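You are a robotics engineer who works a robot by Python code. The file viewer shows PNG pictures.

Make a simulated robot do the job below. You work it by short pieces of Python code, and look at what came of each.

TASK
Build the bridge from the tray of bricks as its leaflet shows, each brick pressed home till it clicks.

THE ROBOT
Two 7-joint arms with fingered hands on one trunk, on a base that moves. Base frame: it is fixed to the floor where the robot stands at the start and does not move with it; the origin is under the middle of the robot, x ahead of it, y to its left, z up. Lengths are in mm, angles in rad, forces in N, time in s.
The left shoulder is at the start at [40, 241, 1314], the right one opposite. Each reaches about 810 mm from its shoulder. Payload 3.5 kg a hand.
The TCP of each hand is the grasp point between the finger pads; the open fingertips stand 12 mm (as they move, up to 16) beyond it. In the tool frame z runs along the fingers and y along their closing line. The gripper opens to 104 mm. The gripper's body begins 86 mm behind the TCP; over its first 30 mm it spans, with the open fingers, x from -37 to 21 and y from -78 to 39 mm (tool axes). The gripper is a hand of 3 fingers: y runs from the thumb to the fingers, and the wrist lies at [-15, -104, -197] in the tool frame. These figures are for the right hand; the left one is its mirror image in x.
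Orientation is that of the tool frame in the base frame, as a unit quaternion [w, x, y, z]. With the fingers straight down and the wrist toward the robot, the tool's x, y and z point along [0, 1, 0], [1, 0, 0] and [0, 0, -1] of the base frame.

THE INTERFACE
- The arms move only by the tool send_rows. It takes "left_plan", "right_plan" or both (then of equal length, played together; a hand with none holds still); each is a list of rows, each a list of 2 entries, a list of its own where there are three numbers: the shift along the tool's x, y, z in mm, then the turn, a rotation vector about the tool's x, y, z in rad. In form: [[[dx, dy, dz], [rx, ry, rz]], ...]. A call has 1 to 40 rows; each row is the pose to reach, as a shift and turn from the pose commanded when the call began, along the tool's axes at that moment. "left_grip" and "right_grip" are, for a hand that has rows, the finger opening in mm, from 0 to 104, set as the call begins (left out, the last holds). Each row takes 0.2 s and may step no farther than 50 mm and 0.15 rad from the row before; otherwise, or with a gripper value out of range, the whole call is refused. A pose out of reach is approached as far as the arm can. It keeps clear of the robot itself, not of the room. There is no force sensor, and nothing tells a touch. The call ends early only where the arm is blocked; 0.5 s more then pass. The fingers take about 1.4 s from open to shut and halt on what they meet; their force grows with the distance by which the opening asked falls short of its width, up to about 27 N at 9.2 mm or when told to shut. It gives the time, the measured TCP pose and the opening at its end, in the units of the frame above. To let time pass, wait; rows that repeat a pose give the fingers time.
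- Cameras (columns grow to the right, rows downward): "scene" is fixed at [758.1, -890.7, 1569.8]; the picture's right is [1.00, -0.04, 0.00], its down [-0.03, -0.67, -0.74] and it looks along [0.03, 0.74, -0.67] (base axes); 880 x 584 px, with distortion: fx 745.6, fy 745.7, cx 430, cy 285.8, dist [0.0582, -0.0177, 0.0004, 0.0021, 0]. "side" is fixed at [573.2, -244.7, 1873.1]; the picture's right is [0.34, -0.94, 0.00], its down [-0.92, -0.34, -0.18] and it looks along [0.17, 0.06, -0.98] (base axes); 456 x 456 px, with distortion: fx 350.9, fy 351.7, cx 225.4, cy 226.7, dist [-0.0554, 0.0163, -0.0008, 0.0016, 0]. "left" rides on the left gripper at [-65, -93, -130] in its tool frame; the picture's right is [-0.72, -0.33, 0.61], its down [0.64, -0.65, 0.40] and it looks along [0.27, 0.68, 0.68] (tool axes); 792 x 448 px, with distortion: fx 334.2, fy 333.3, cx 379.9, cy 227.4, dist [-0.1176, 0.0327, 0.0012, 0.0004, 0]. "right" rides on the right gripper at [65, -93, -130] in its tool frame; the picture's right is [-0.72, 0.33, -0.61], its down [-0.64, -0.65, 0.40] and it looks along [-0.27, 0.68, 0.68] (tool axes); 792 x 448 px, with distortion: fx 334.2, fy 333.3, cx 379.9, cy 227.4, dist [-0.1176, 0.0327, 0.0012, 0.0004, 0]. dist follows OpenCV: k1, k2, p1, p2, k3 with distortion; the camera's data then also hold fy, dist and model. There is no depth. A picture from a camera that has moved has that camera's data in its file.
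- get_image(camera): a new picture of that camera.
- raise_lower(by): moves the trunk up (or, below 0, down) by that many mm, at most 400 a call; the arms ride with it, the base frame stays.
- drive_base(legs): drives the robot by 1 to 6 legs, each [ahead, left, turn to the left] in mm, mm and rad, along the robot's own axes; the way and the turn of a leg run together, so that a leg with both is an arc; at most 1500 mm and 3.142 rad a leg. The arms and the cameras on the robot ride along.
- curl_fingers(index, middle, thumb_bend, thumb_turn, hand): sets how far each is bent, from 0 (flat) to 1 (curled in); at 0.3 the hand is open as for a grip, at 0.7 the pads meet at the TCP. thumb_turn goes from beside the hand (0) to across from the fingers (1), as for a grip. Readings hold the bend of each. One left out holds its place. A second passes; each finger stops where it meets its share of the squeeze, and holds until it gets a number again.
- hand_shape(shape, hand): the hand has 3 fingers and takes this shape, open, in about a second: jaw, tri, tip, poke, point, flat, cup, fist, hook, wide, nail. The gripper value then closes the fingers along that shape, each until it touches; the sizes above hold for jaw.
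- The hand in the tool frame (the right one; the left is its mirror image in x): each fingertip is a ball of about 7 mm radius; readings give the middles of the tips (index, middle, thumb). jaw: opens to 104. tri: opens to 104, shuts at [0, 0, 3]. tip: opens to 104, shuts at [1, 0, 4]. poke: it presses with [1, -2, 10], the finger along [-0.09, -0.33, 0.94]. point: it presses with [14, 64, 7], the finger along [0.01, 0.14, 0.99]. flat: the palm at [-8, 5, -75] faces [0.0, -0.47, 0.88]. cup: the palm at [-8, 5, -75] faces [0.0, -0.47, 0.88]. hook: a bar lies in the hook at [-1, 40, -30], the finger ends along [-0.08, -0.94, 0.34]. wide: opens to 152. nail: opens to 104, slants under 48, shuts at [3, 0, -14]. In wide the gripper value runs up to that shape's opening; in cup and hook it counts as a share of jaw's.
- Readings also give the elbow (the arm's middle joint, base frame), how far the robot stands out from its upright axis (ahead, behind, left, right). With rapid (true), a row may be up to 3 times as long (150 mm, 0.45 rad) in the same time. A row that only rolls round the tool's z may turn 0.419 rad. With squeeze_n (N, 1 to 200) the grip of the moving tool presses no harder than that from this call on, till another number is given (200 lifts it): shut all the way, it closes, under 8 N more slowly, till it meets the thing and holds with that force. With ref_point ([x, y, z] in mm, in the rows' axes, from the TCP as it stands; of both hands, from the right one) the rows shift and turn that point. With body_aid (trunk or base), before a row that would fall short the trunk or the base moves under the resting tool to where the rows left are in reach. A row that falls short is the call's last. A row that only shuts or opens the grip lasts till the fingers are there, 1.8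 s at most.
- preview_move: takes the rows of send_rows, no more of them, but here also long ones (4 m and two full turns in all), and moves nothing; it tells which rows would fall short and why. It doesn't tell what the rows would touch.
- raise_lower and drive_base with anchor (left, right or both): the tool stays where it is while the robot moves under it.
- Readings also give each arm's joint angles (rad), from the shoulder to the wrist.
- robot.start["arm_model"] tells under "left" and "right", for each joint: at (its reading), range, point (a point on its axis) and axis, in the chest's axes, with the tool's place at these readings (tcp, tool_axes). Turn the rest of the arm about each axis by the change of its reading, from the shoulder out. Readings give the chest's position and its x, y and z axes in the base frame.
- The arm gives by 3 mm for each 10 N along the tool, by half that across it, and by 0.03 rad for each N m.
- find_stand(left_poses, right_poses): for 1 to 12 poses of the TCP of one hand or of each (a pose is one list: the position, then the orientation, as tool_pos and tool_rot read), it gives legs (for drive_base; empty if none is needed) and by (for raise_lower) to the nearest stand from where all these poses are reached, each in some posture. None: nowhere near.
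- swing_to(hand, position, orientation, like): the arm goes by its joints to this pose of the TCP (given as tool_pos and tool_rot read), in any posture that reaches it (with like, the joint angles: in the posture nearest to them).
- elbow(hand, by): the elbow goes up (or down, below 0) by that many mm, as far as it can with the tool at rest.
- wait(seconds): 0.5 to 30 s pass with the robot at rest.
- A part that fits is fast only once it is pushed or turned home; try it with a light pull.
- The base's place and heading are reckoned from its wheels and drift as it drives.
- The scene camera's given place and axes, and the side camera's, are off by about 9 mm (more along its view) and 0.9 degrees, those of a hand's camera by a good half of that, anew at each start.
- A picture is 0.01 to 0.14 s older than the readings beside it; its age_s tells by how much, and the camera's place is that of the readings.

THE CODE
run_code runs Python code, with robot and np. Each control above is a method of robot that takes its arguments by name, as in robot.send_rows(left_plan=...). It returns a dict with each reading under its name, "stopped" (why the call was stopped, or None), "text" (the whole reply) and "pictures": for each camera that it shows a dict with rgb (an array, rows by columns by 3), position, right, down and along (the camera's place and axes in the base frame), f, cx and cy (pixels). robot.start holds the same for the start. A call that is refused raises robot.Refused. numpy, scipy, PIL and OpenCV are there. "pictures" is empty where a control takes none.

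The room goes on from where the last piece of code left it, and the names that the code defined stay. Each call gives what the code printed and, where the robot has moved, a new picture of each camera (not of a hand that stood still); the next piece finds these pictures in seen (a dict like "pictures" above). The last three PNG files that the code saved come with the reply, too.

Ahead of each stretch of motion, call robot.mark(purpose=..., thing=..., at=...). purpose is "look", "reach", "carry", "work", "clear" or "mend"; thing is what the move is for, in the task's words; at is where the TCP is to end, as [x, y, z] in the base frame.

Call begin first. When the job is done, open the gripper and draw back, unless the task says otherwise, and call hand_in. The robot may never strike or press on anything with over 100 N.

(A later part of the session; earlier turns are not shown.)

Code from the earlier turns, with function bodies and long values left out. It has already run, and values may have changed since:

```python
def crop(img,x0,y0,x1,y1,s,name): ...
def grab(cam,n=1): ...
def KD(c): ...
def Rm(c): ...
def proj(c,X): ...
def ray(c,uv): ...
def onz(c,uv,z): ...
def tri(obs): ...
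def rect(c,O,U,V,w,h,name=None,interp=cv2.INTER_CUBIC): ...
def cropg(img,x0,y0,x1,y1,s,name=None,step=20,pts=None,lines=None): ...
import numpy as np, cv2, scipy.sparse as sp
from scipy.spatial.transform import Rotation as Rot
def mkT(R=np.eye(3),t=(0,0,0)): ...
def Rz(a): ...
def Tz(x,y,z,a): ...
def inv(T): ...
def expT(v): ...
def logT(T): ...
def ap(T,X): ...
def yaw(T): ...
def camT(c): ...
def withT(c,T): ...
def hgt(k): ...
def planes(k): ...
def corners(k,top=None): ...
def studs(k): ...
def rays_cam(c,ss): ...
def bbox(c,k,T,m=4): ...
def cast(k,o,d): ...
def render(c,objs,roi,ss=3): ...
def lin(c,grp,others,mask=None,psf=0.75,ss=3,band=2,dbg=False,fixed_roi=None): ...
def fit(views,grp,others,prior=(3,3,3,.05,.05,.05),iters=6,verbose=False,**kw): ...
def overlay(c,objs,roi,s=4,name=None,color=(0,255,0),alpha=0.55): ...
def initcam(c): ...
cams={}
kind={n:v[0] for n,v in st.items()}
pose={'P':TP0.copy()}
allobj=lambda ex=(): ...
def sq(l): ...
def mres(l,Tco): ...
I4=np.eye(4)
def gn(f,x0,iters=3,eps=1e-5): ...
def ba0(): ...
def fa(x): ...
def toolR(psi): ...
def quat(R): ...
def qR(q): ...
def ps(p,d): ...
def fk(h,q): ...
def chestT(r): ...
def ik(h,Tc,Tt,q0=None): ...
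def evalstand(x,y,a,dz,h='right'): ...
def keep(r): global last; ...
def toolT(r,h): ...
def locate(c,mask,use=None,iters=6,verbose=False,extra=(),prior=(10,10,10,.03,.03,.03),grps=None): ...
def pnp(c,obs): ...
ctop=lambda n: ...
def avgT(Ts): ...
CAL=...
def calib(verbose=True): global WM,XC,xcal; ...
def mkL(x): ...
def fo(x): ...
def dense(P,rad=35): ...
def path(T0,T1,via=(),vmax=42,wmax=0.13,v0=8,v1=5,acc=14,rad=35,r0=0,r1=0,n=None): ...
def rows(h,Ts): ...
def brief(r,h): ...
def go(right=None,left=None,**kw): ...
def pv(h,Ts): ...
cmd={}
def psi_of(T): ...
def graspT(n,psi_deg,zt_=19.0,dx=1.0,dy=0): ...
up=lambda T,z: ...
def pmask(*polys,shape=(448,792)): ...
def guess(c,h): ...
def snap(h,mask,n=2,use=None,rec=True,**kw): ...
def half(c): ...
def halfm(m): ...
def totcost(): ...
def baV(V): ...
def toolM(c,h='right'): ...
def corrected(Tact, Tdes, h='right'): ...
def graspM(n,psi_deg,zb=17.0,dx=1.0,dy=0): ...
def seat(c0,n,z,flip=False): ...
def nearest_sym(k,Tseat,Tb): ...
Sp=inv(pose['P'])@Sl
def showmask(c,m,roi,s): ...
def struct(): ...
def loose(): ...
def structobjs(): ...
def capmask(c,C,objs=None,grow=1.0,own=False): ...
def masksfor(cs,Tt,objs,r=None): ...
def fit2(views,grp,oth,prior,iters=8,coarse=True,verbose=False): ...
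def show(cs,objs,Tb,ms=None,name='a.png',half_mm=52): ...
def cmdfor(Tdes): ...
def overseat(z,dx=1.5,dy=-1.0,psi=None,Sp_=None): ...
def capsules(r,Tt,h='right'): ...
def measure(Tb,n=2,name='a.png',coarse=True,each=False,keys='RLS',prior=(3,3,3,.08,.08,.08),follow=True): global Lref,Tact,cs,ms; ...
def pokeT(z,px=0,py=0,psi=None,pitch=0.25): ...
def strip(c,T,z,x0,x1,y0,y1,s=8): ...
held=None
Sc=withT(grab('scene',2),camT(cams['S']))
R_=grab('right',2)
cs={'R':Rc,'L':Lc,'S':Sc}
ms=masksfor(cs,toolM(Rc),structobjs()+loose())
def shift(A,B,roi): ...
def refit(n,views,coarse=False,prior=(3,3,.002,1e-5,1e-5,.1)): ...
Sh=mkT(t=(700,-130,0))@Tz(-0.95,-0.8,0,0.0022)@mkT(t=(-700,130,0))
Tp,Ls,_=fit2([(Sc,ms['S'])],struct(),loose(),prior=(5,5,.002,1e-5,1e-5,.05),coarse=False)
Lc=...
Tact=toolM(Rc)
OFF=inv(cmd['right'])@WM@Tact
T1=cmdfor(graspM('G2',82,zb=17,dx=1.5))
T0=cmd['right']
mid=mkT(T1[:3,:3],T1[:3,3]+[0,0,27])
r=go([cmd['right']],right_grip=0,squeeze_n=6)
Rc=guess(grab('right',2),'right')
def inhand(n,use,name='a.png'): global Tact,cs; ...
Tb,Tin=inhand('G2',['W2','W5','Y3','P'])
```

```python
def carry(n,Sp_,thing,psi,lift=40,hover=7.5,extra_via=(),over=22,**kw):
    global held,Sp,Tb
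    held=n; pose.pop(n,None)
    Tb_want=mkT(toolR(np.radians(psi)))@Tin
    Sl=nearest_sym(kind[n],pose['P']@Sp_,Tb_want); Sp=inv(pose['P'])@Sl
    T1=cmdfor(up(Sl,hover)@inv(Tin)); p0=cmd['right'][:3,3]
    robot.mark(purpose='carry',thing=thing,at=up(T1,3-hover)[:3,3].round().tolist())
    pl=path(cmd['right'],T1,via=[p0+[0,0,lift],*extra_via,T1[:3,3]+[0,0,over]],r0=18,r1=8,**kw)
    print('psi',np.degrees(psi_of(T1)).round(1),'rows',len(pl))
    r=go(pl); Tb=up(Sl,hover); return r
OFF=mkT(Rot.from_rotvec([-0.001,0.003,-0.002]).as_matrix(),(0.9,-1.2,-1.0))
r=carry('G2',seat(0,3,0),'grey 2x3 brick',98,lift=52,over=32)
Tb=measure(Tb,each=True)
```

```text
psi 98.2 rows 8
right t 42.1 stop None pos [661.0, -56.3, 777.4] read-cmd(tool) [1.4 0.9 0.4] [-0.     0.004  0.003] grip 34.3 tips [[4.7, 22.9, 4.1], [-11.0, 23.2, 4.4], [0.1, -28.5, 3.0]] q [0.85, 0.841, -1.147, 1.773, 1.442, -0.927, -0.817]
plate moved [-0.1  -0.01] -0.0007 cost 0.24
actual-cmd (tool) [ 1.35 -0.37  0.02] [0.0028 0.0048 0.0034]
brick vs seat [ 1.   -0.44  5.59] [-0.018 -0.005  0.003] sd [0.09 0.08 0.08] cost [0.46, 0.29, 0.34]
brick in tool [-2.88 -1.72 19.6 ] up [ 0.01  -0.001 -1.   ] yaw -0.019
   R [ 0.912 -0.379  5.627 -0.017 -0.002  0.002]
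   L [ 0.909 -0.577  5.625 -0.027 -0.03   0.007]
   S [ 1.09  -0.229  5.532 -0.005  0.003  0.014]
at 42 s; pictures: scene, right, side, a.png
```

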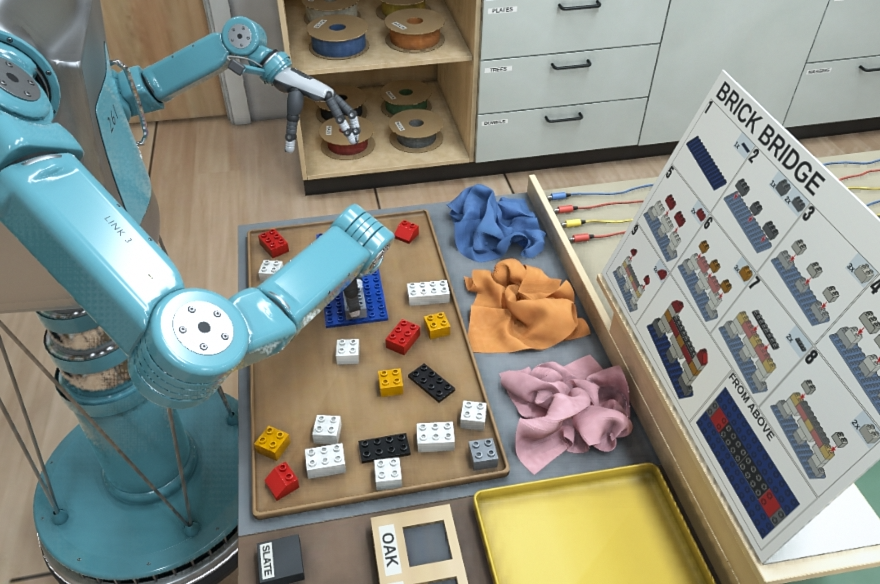

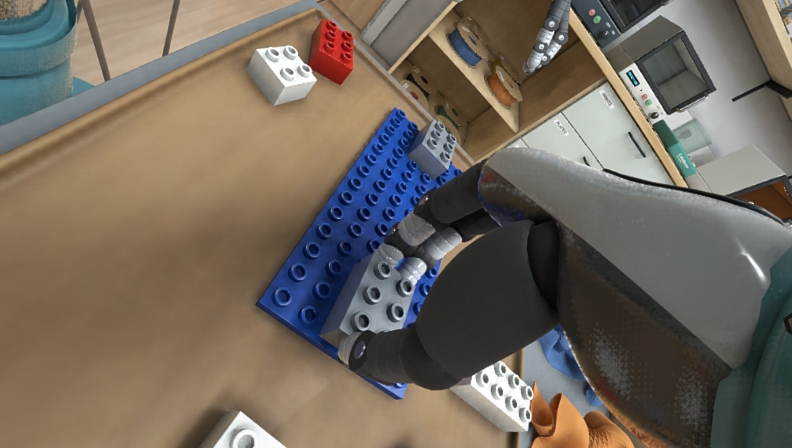

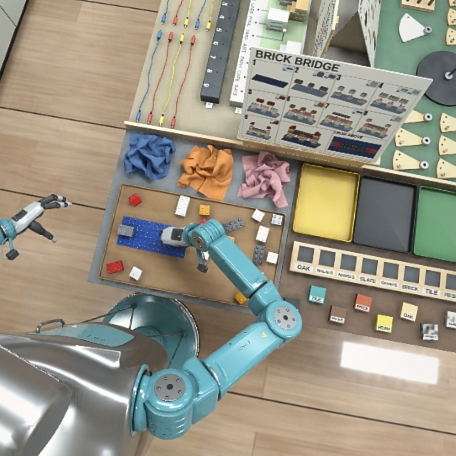

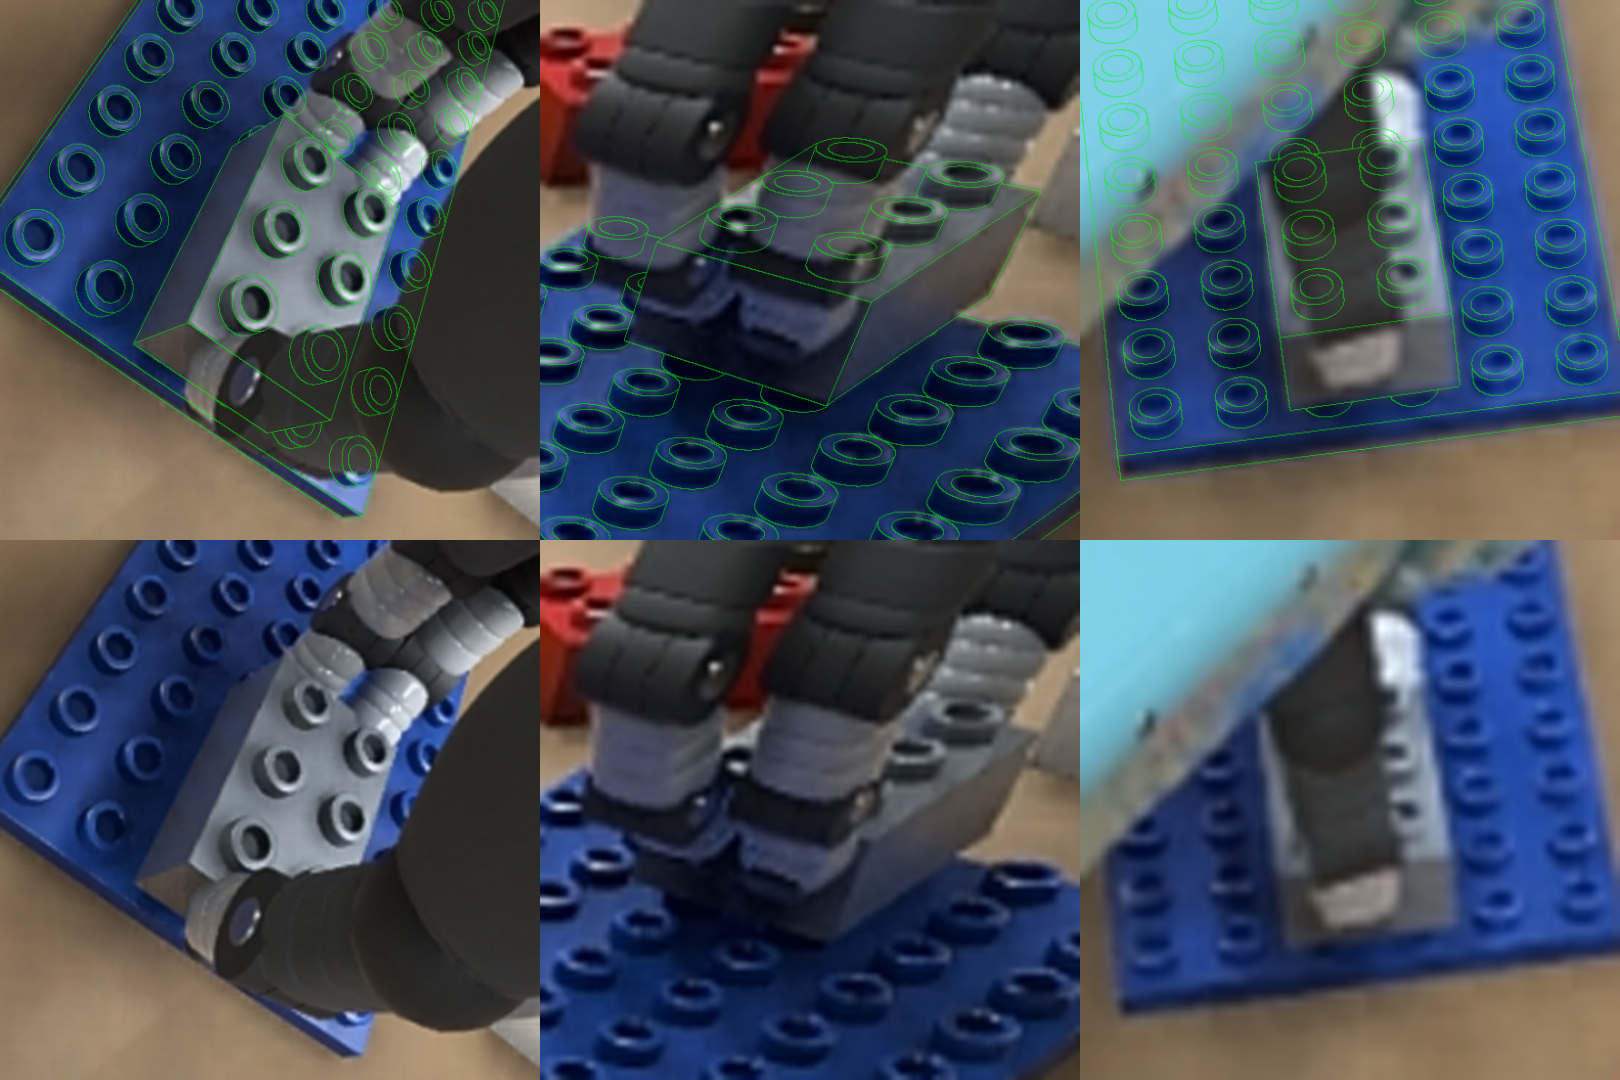

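```python
def setdown(z=2.0,rot=1.0):
    S=pose['P']@Sp; Ti=inv(Tact)@Tb; d=logT(inv(S)@Tb)
    E=mkT(Rot.from_rotvec(d[3:]*[1-rot,1-rot,0]).as_matrix())
    Ta=corrected(Tact,up(S,max(d[2]-0.7,4.8))@E@inv(Ti)); Te=corrected(Tact,up(S,z)@E@inv(Ti))
    return go([Ta,mkT(Te[:3,:3],(Ta[:3,3]+Te[:3,3])/2),Te])
r=setdown()
Tb=measure(up(pose['P']@Sp,3.2),each=True,coarse=False)
```

```text
right t 43.2 stop None pos [660.0, -56.8, 775.2] read-cmd(tool) [ 2.4  1.5 -1. ] [-0.004 -0.002 -0.   ] grip 34.3 tips [[4.7, 22.9, 4.1], [-11.0, 23.2, 4.4], [-0.2, -28.9, 3.2]] q [0.85, 0.834, -1.147, 1.758, 1.454, -0.934, -0.826]
plate moved [0.13 0.09] -0.0026 cost 0.24
actual-cmd (tool) [ 1.64  0.29 -0.99] [-0.0027  0.0003  0.0017]
brick vs seat [ 0.21 -0.29  3.08] [-0.009  0.016  0.002] sd [0.1  0.09 0.09] cost [0.44, 0.33, 0.32]
brick in tool [-3.02 -2.15 19.55] up [ 0.014  0.02  -1.   ] yaw -0.017
   R [ 0.04  -0.148  3.229 -0.006  0.019  0.001]
   L [ 0.275 -0.523  3.314 -0.025 -0.017  0.01 ]
   S [ 0.33  -0.047  3.071  0.011  0.026  0.006]
at 43 s; pictures: scene, side, a.png
```

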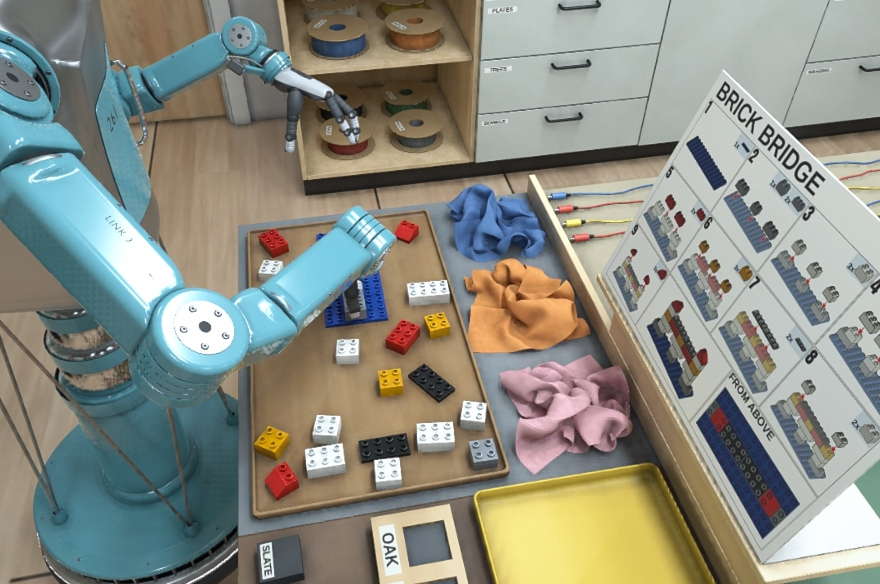

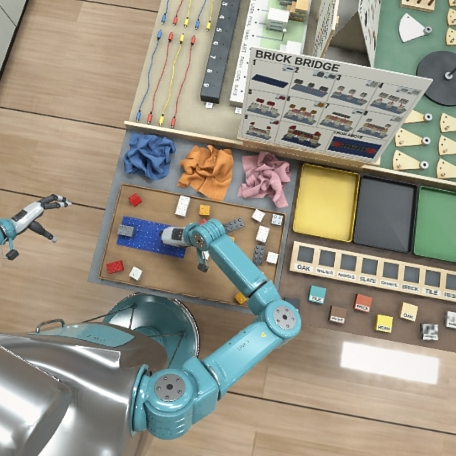

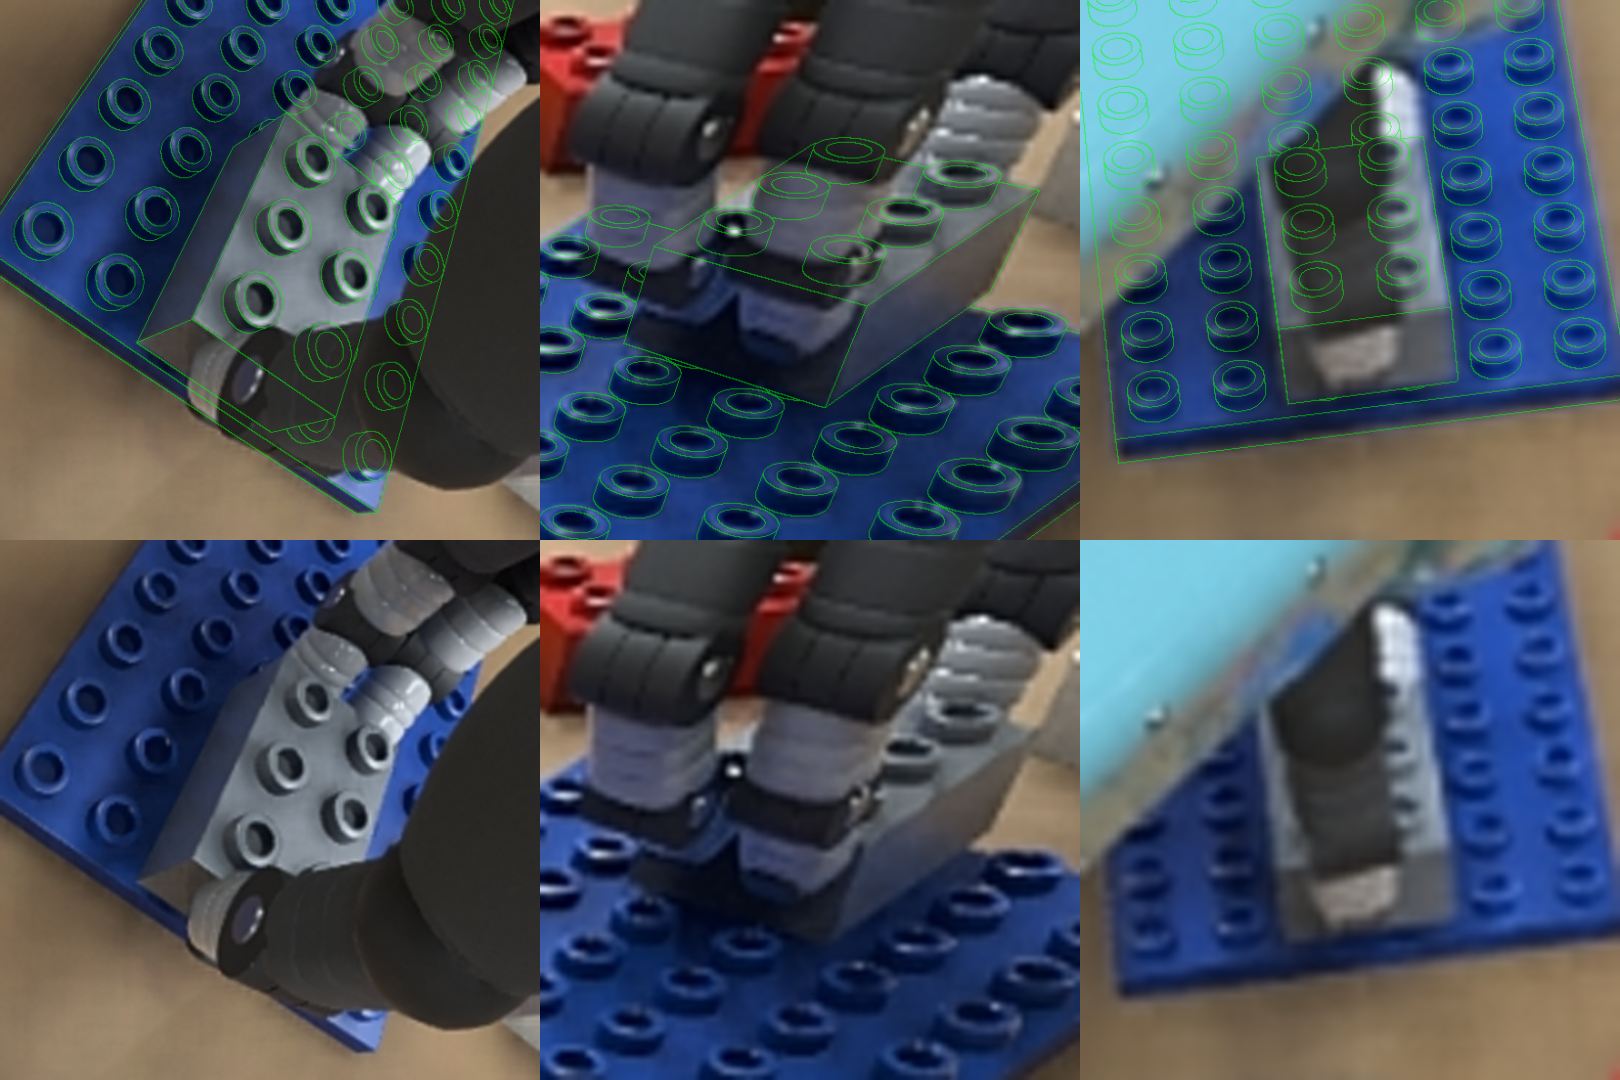

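```python
def letgo(width=32,top=None):
    top=hgt(kind[held])+4+3.2 if top is None else top
    OFFn=inv(cmd['right'])@WM@Tact
    T0=cmd['right'].copy(); Tu=cmdfor(pokeT(top+15,0,0,pitch=0.0)); Tu=mkT(Tu[:3,:3],np.r_[T0[:2,3],Tu[2,3]])
    robot.mark(purpose='clear',thing=thing,at=Tu[:3,3].round().tolist())
    return go([up(T0,0.7)]+path(up(T0,0.7),Tu,v0=6,v1=8,r0=10),right_grip=width+12,squeeze_n=200)
thing='grey 2x3 brick'
r=letgo(48)
robot.mark(purpose='work',thing=thing,at=cmdfor(pokeT(29))[:3,3].round().tolist())
r=keep(robot.curl_fingers(index=0.7,middle=0.93,thumb_bend=1.0,thumb_turn=1.0,hand='right')); brief(r,'right'); print(r['right_bend'],r['right_shape'])
Tb=measure(Tb,each=False,coarse=False)
```

```text
right t 45.3 stop None pos [660.0, -57.2, 797.4] read-cmd(tool) [ 2.5  1.1 -0.6] [ 0.    -0.001  0.005] grip 60.8 tips [[5.9, 36.9, 4.0], [-11.2, 37.5, 4.3], [0.8, -38.7, 3.2]] q [0.904, 0.866, -1.164, 1.822, 1.463, -0.951, -0.775]
right t 46.5 stop None pos [660.0, -57.2, 797.1] read-cmd(tool) [ 2.5  1.1 -0.3] [ 0.    -0.001  0.003] grip 6.7 tips [[8.5, 23.6, 6.8], [-10.2, -11.2, -19.9], [6.0, 19.4, -14.2]] q [0.904, 0.866, -1.164, 1.82, 1.464, -0.951, -0.777]
[0.54, 0.82, 0.78, 1.0] fingers
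plate moved [0.28 0.15] 0.002 cost 0.26
actual-cmd (tool) [1.75 0.43 0.65] [-0.0002  0.0012  0.003 ]
brick vs seat [ 0.13 -0.33  2.94] [-0.003  0.015 -0.006] sd [0.1  0.1  0.07] cost [0.98, 0.58, 0.65]
brick in tool [-2.95 -2.   40.72] up [ 0.002  0.014 -1.   ] yaw -0.001
at 47 s; pictures: scene, right, side, a.png
```

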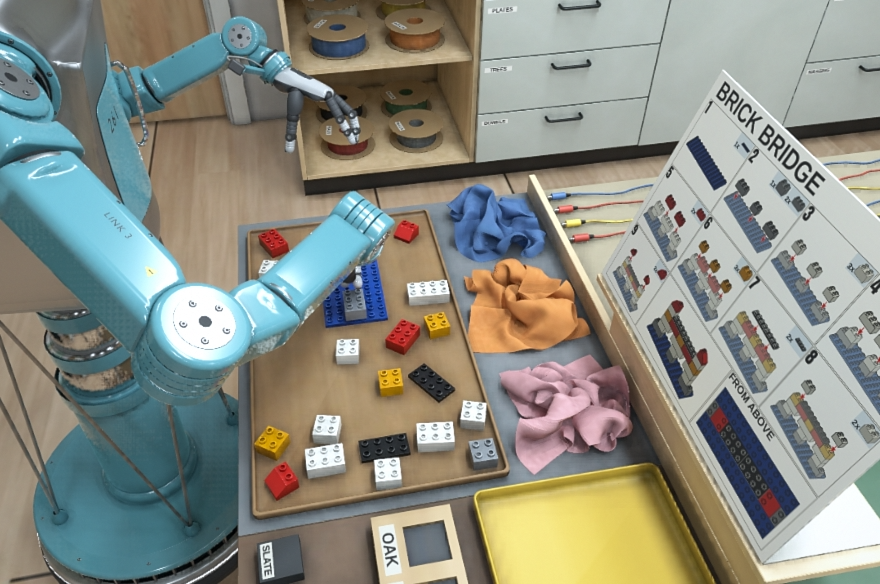

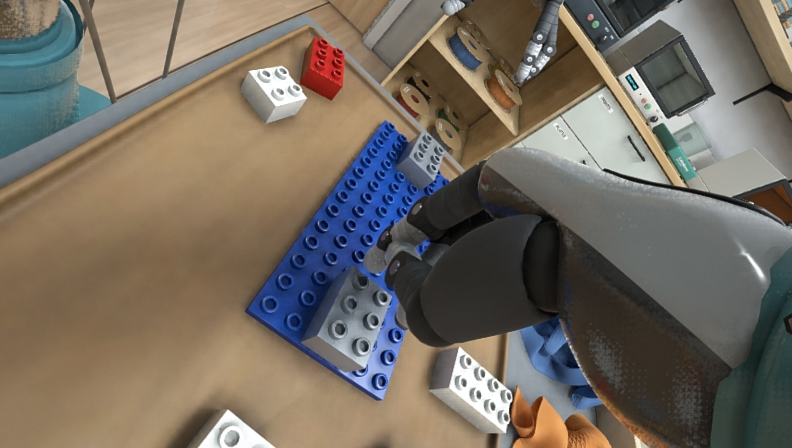

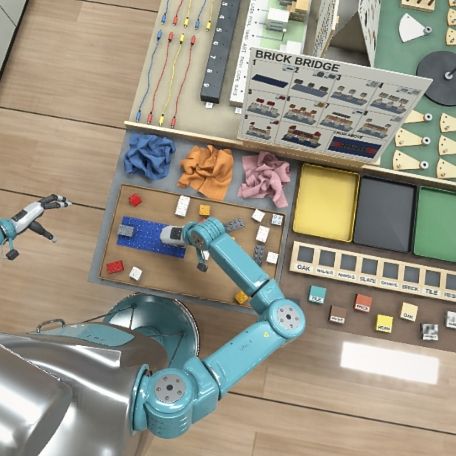

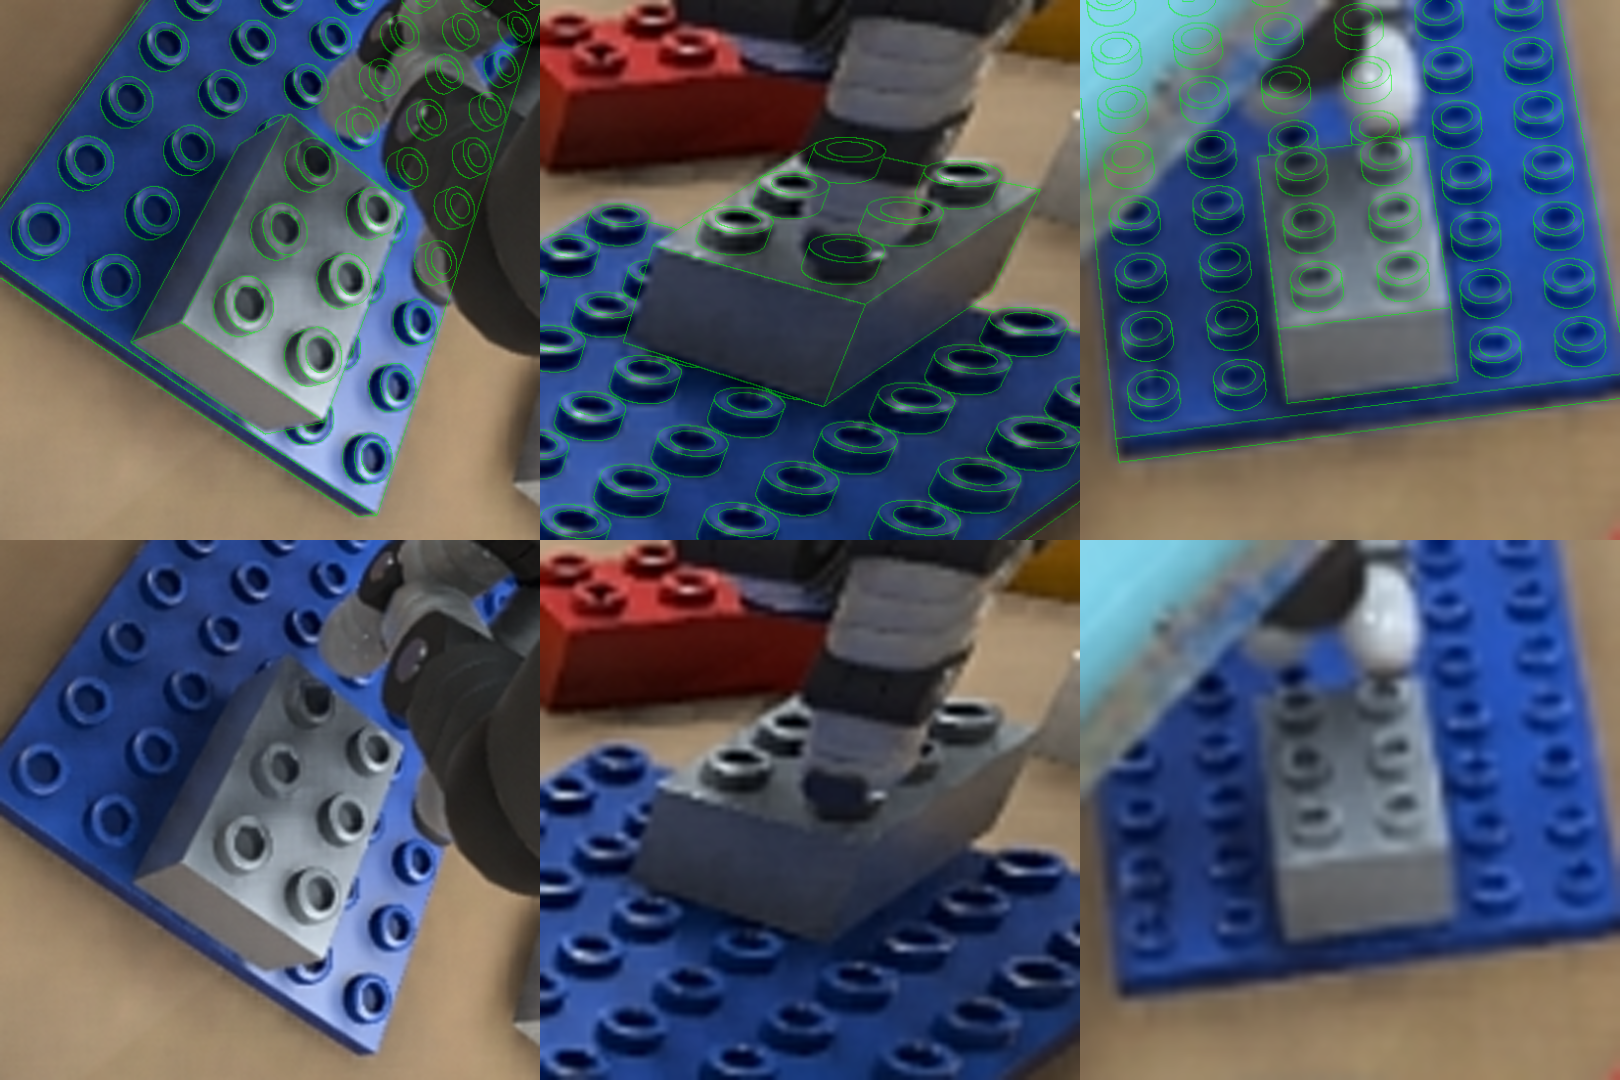

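```python
def twoT(z,px=0,py=0,w=60,psi=None,pitch=0.0):
    """tool pose with the midpoint of the two finger balls at (px,py,z) of the seat"""
    S=pose['P']@Sp; a=yaw(S); ps_=psi_of(cmd['right']) if psi is None else np.radians(psi)
    R=toolR(a+np.round((ps_-a)/(np.pi/2))*np.pi/2)@Rot.from_rotvec([-pitch,0,0]).as_matrix()
    return mkT(R,ap(S,(px,py,z))-R@[-2.65,w/2+7.2,4.1])
OFF=inv(cmd['right'])@WM@Tact
Ta=cmdfor(twoT(39,1,0)); 
robot.mark(purpose='work',thing=thing,at=up(Ta,-9)[:3,3].round().tolist())
r=go(path(cmd['right'],Ta,n=4,v0=3)+[up(Ta,-4),up(Ta,-9),up(Ta,-14),up(Ta,-17.5)],right_grip=60); print(r['right_bend'])
Tb=measure(up(pose['P']@Sp,1.5),each=True)
```

```text
right t 48.6 stop None pos [667.0, -92.6, 786.4] read-cmd(tool) [ 1.   3.4 -7.6] [-0.023 -0.011 -0.   ] grip 59.0 tips [[5.3, 37.4, 3.5], [-11.3, 36.3, 2.2], [-0.6, -37.6, 3.3]] q [0.848, 0.939, -1.126, 1.777, 1.576, -0.927, -0.955]
[0.47, 0.48, 0.48, 1.0]
plate moved [-0.17 -0.8 ] -0.0086 cost 0.2
actual-cmd (tool) [ 0.61  2.57 -7.71] [-0.0198 -0.0103  0.0082]
brick vs seat [ 2.19 -1.85 -1.68] [-0.006  0.074 -0.001] sd [0.19 0.12 0.1 ] cost [0.68, 0.69, 0.27]
brick in tool [-2.88 35.37 36.38] up [-0.005  0.093 -0.996] yaw 0.003
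   R [ 0.791 -0.858  0.748 -0.004  0.054 -0.003]
   L [ 2.636 -0.888 -3.711 -0.047  0.023 -0.003]
   S [ 2.385 -1.18  -1.517 -0.005  0.077 -0.018]
at 49 s; pictures: scene, right, side, a.png
```

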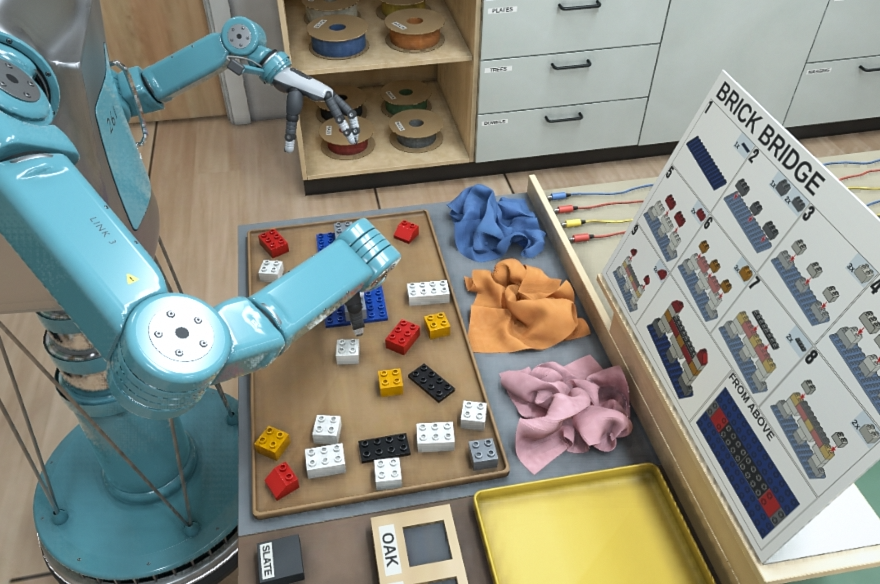

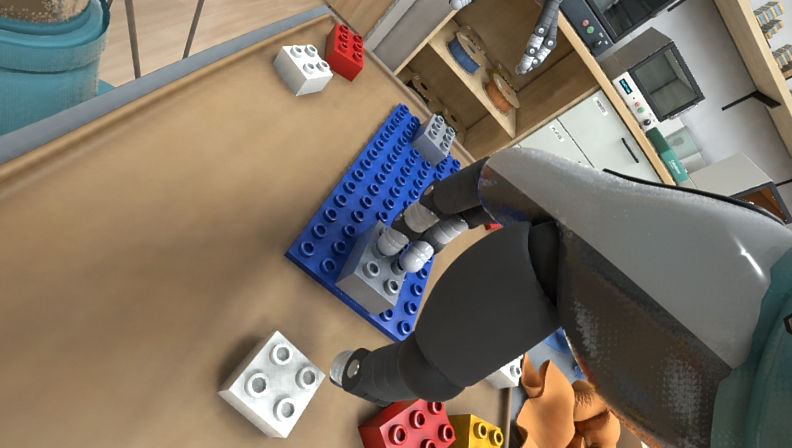

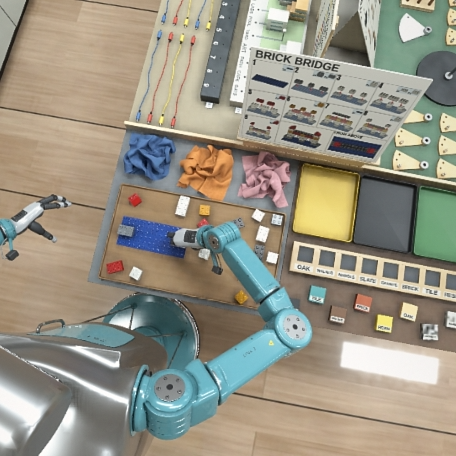

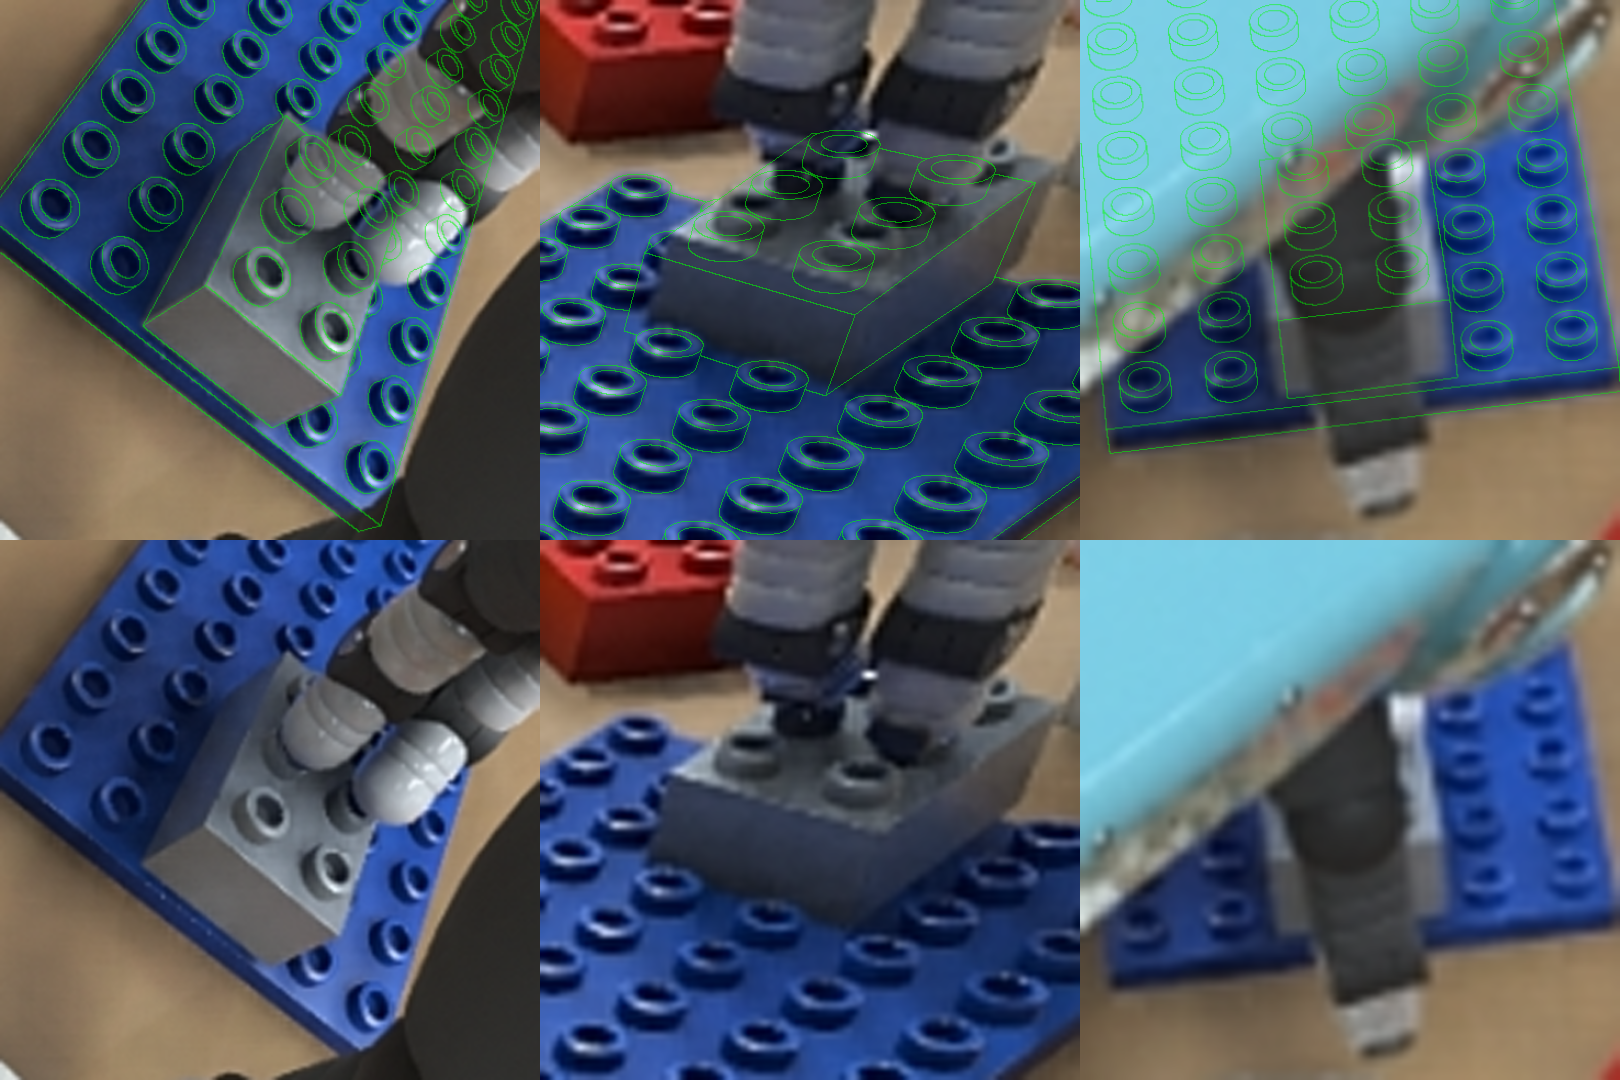

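```python
SEATP=(0.3,0.3,2,.06,.06,.008)
Tb=measure(up(pose['P']@Sp,1.5)@expT(np.array([0,0,0,0,0.06,0])),each=True,coarse=False,prior=SEATP,name='b.png')
T0=cmd['right'].copy()
r=go([up(T0,-3.5)@expT(np.array([0,-1.2,0,0,0,0])),up(T0,-7)@expT(np.array([0,-2.4,0,0,0,0]))]); print(r['right_bend'])
Tb=measure(up(pose['P']@Sp,0.5),each=True,coarse=False,prior=SEATP)
```

```text
plate moved [ 0.02 -0.01] -0.0001 cost 0.2
actual-cmd (tool) [ 0.64  2.6  -7.68] [-0.0199 -0.0103  0.0086]
brick vs seat [ 0.6  -0.46  0.92] [0.004 0.055 0.002] sd [0.13 0.09 0.09] cost [0.68, 0.65, 0.19]
brick in tool [-1.54 33.82 33.7 ] up [-0.016  0.075 -0.997] yaw 0.0
   R [ 0.38  -0.493  1.236  0.001  0.054 -0.003]
   L [ 0.813 -0.233 -0.958  0.008 -0.011  0.016]
   S [ 0.501 -0.474  0.783  0.013  0.049 -0.003]
right t 49.5 stop None pos [668.8, -93.3, 785.5] read-cmd(tool) [ -0.7   4.9 -13.7] [-0.038 -0.016 -0.002] grip 58.9 tips [[6.0, 38.3, 4.2], [-11.1, 35.5, 3.1], [-0.6, -37.6, 3.3]] q [0.838, 0.942, -1.119, 1.768, 1.593, -0.916, -0.984]
[0.46, 0.48, 0.48, 1.0]
plate moved [-0.25  0.46] 0.0055 cost 0.22
actual-cmd (tool) [ -0.27   4.12 -13.01] [-0.0341 -0.016   0.0022]
brick vs seat [ 0.43 -0.45 -0.13] [ 0.012 -0.005  0.001] sd [0.13 0.1  0.09] cost [0.71, 0.56, 0.13]
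brick in tool [-0.68 33.82 33.57] up [-0.029  0.029 -0.999] yaw 0.003
   R [-0.17  -0.191  0.64   0.011 -0.006 -0.004]
   L [ 0.499 -0.228 -1.463  0.026 -0.049  0.006]
   S [ 0.443 -0.379 -0.131  0.01  -0.003  0.006]
at 50 s; pictures: scene, side, b.png, a.png
```

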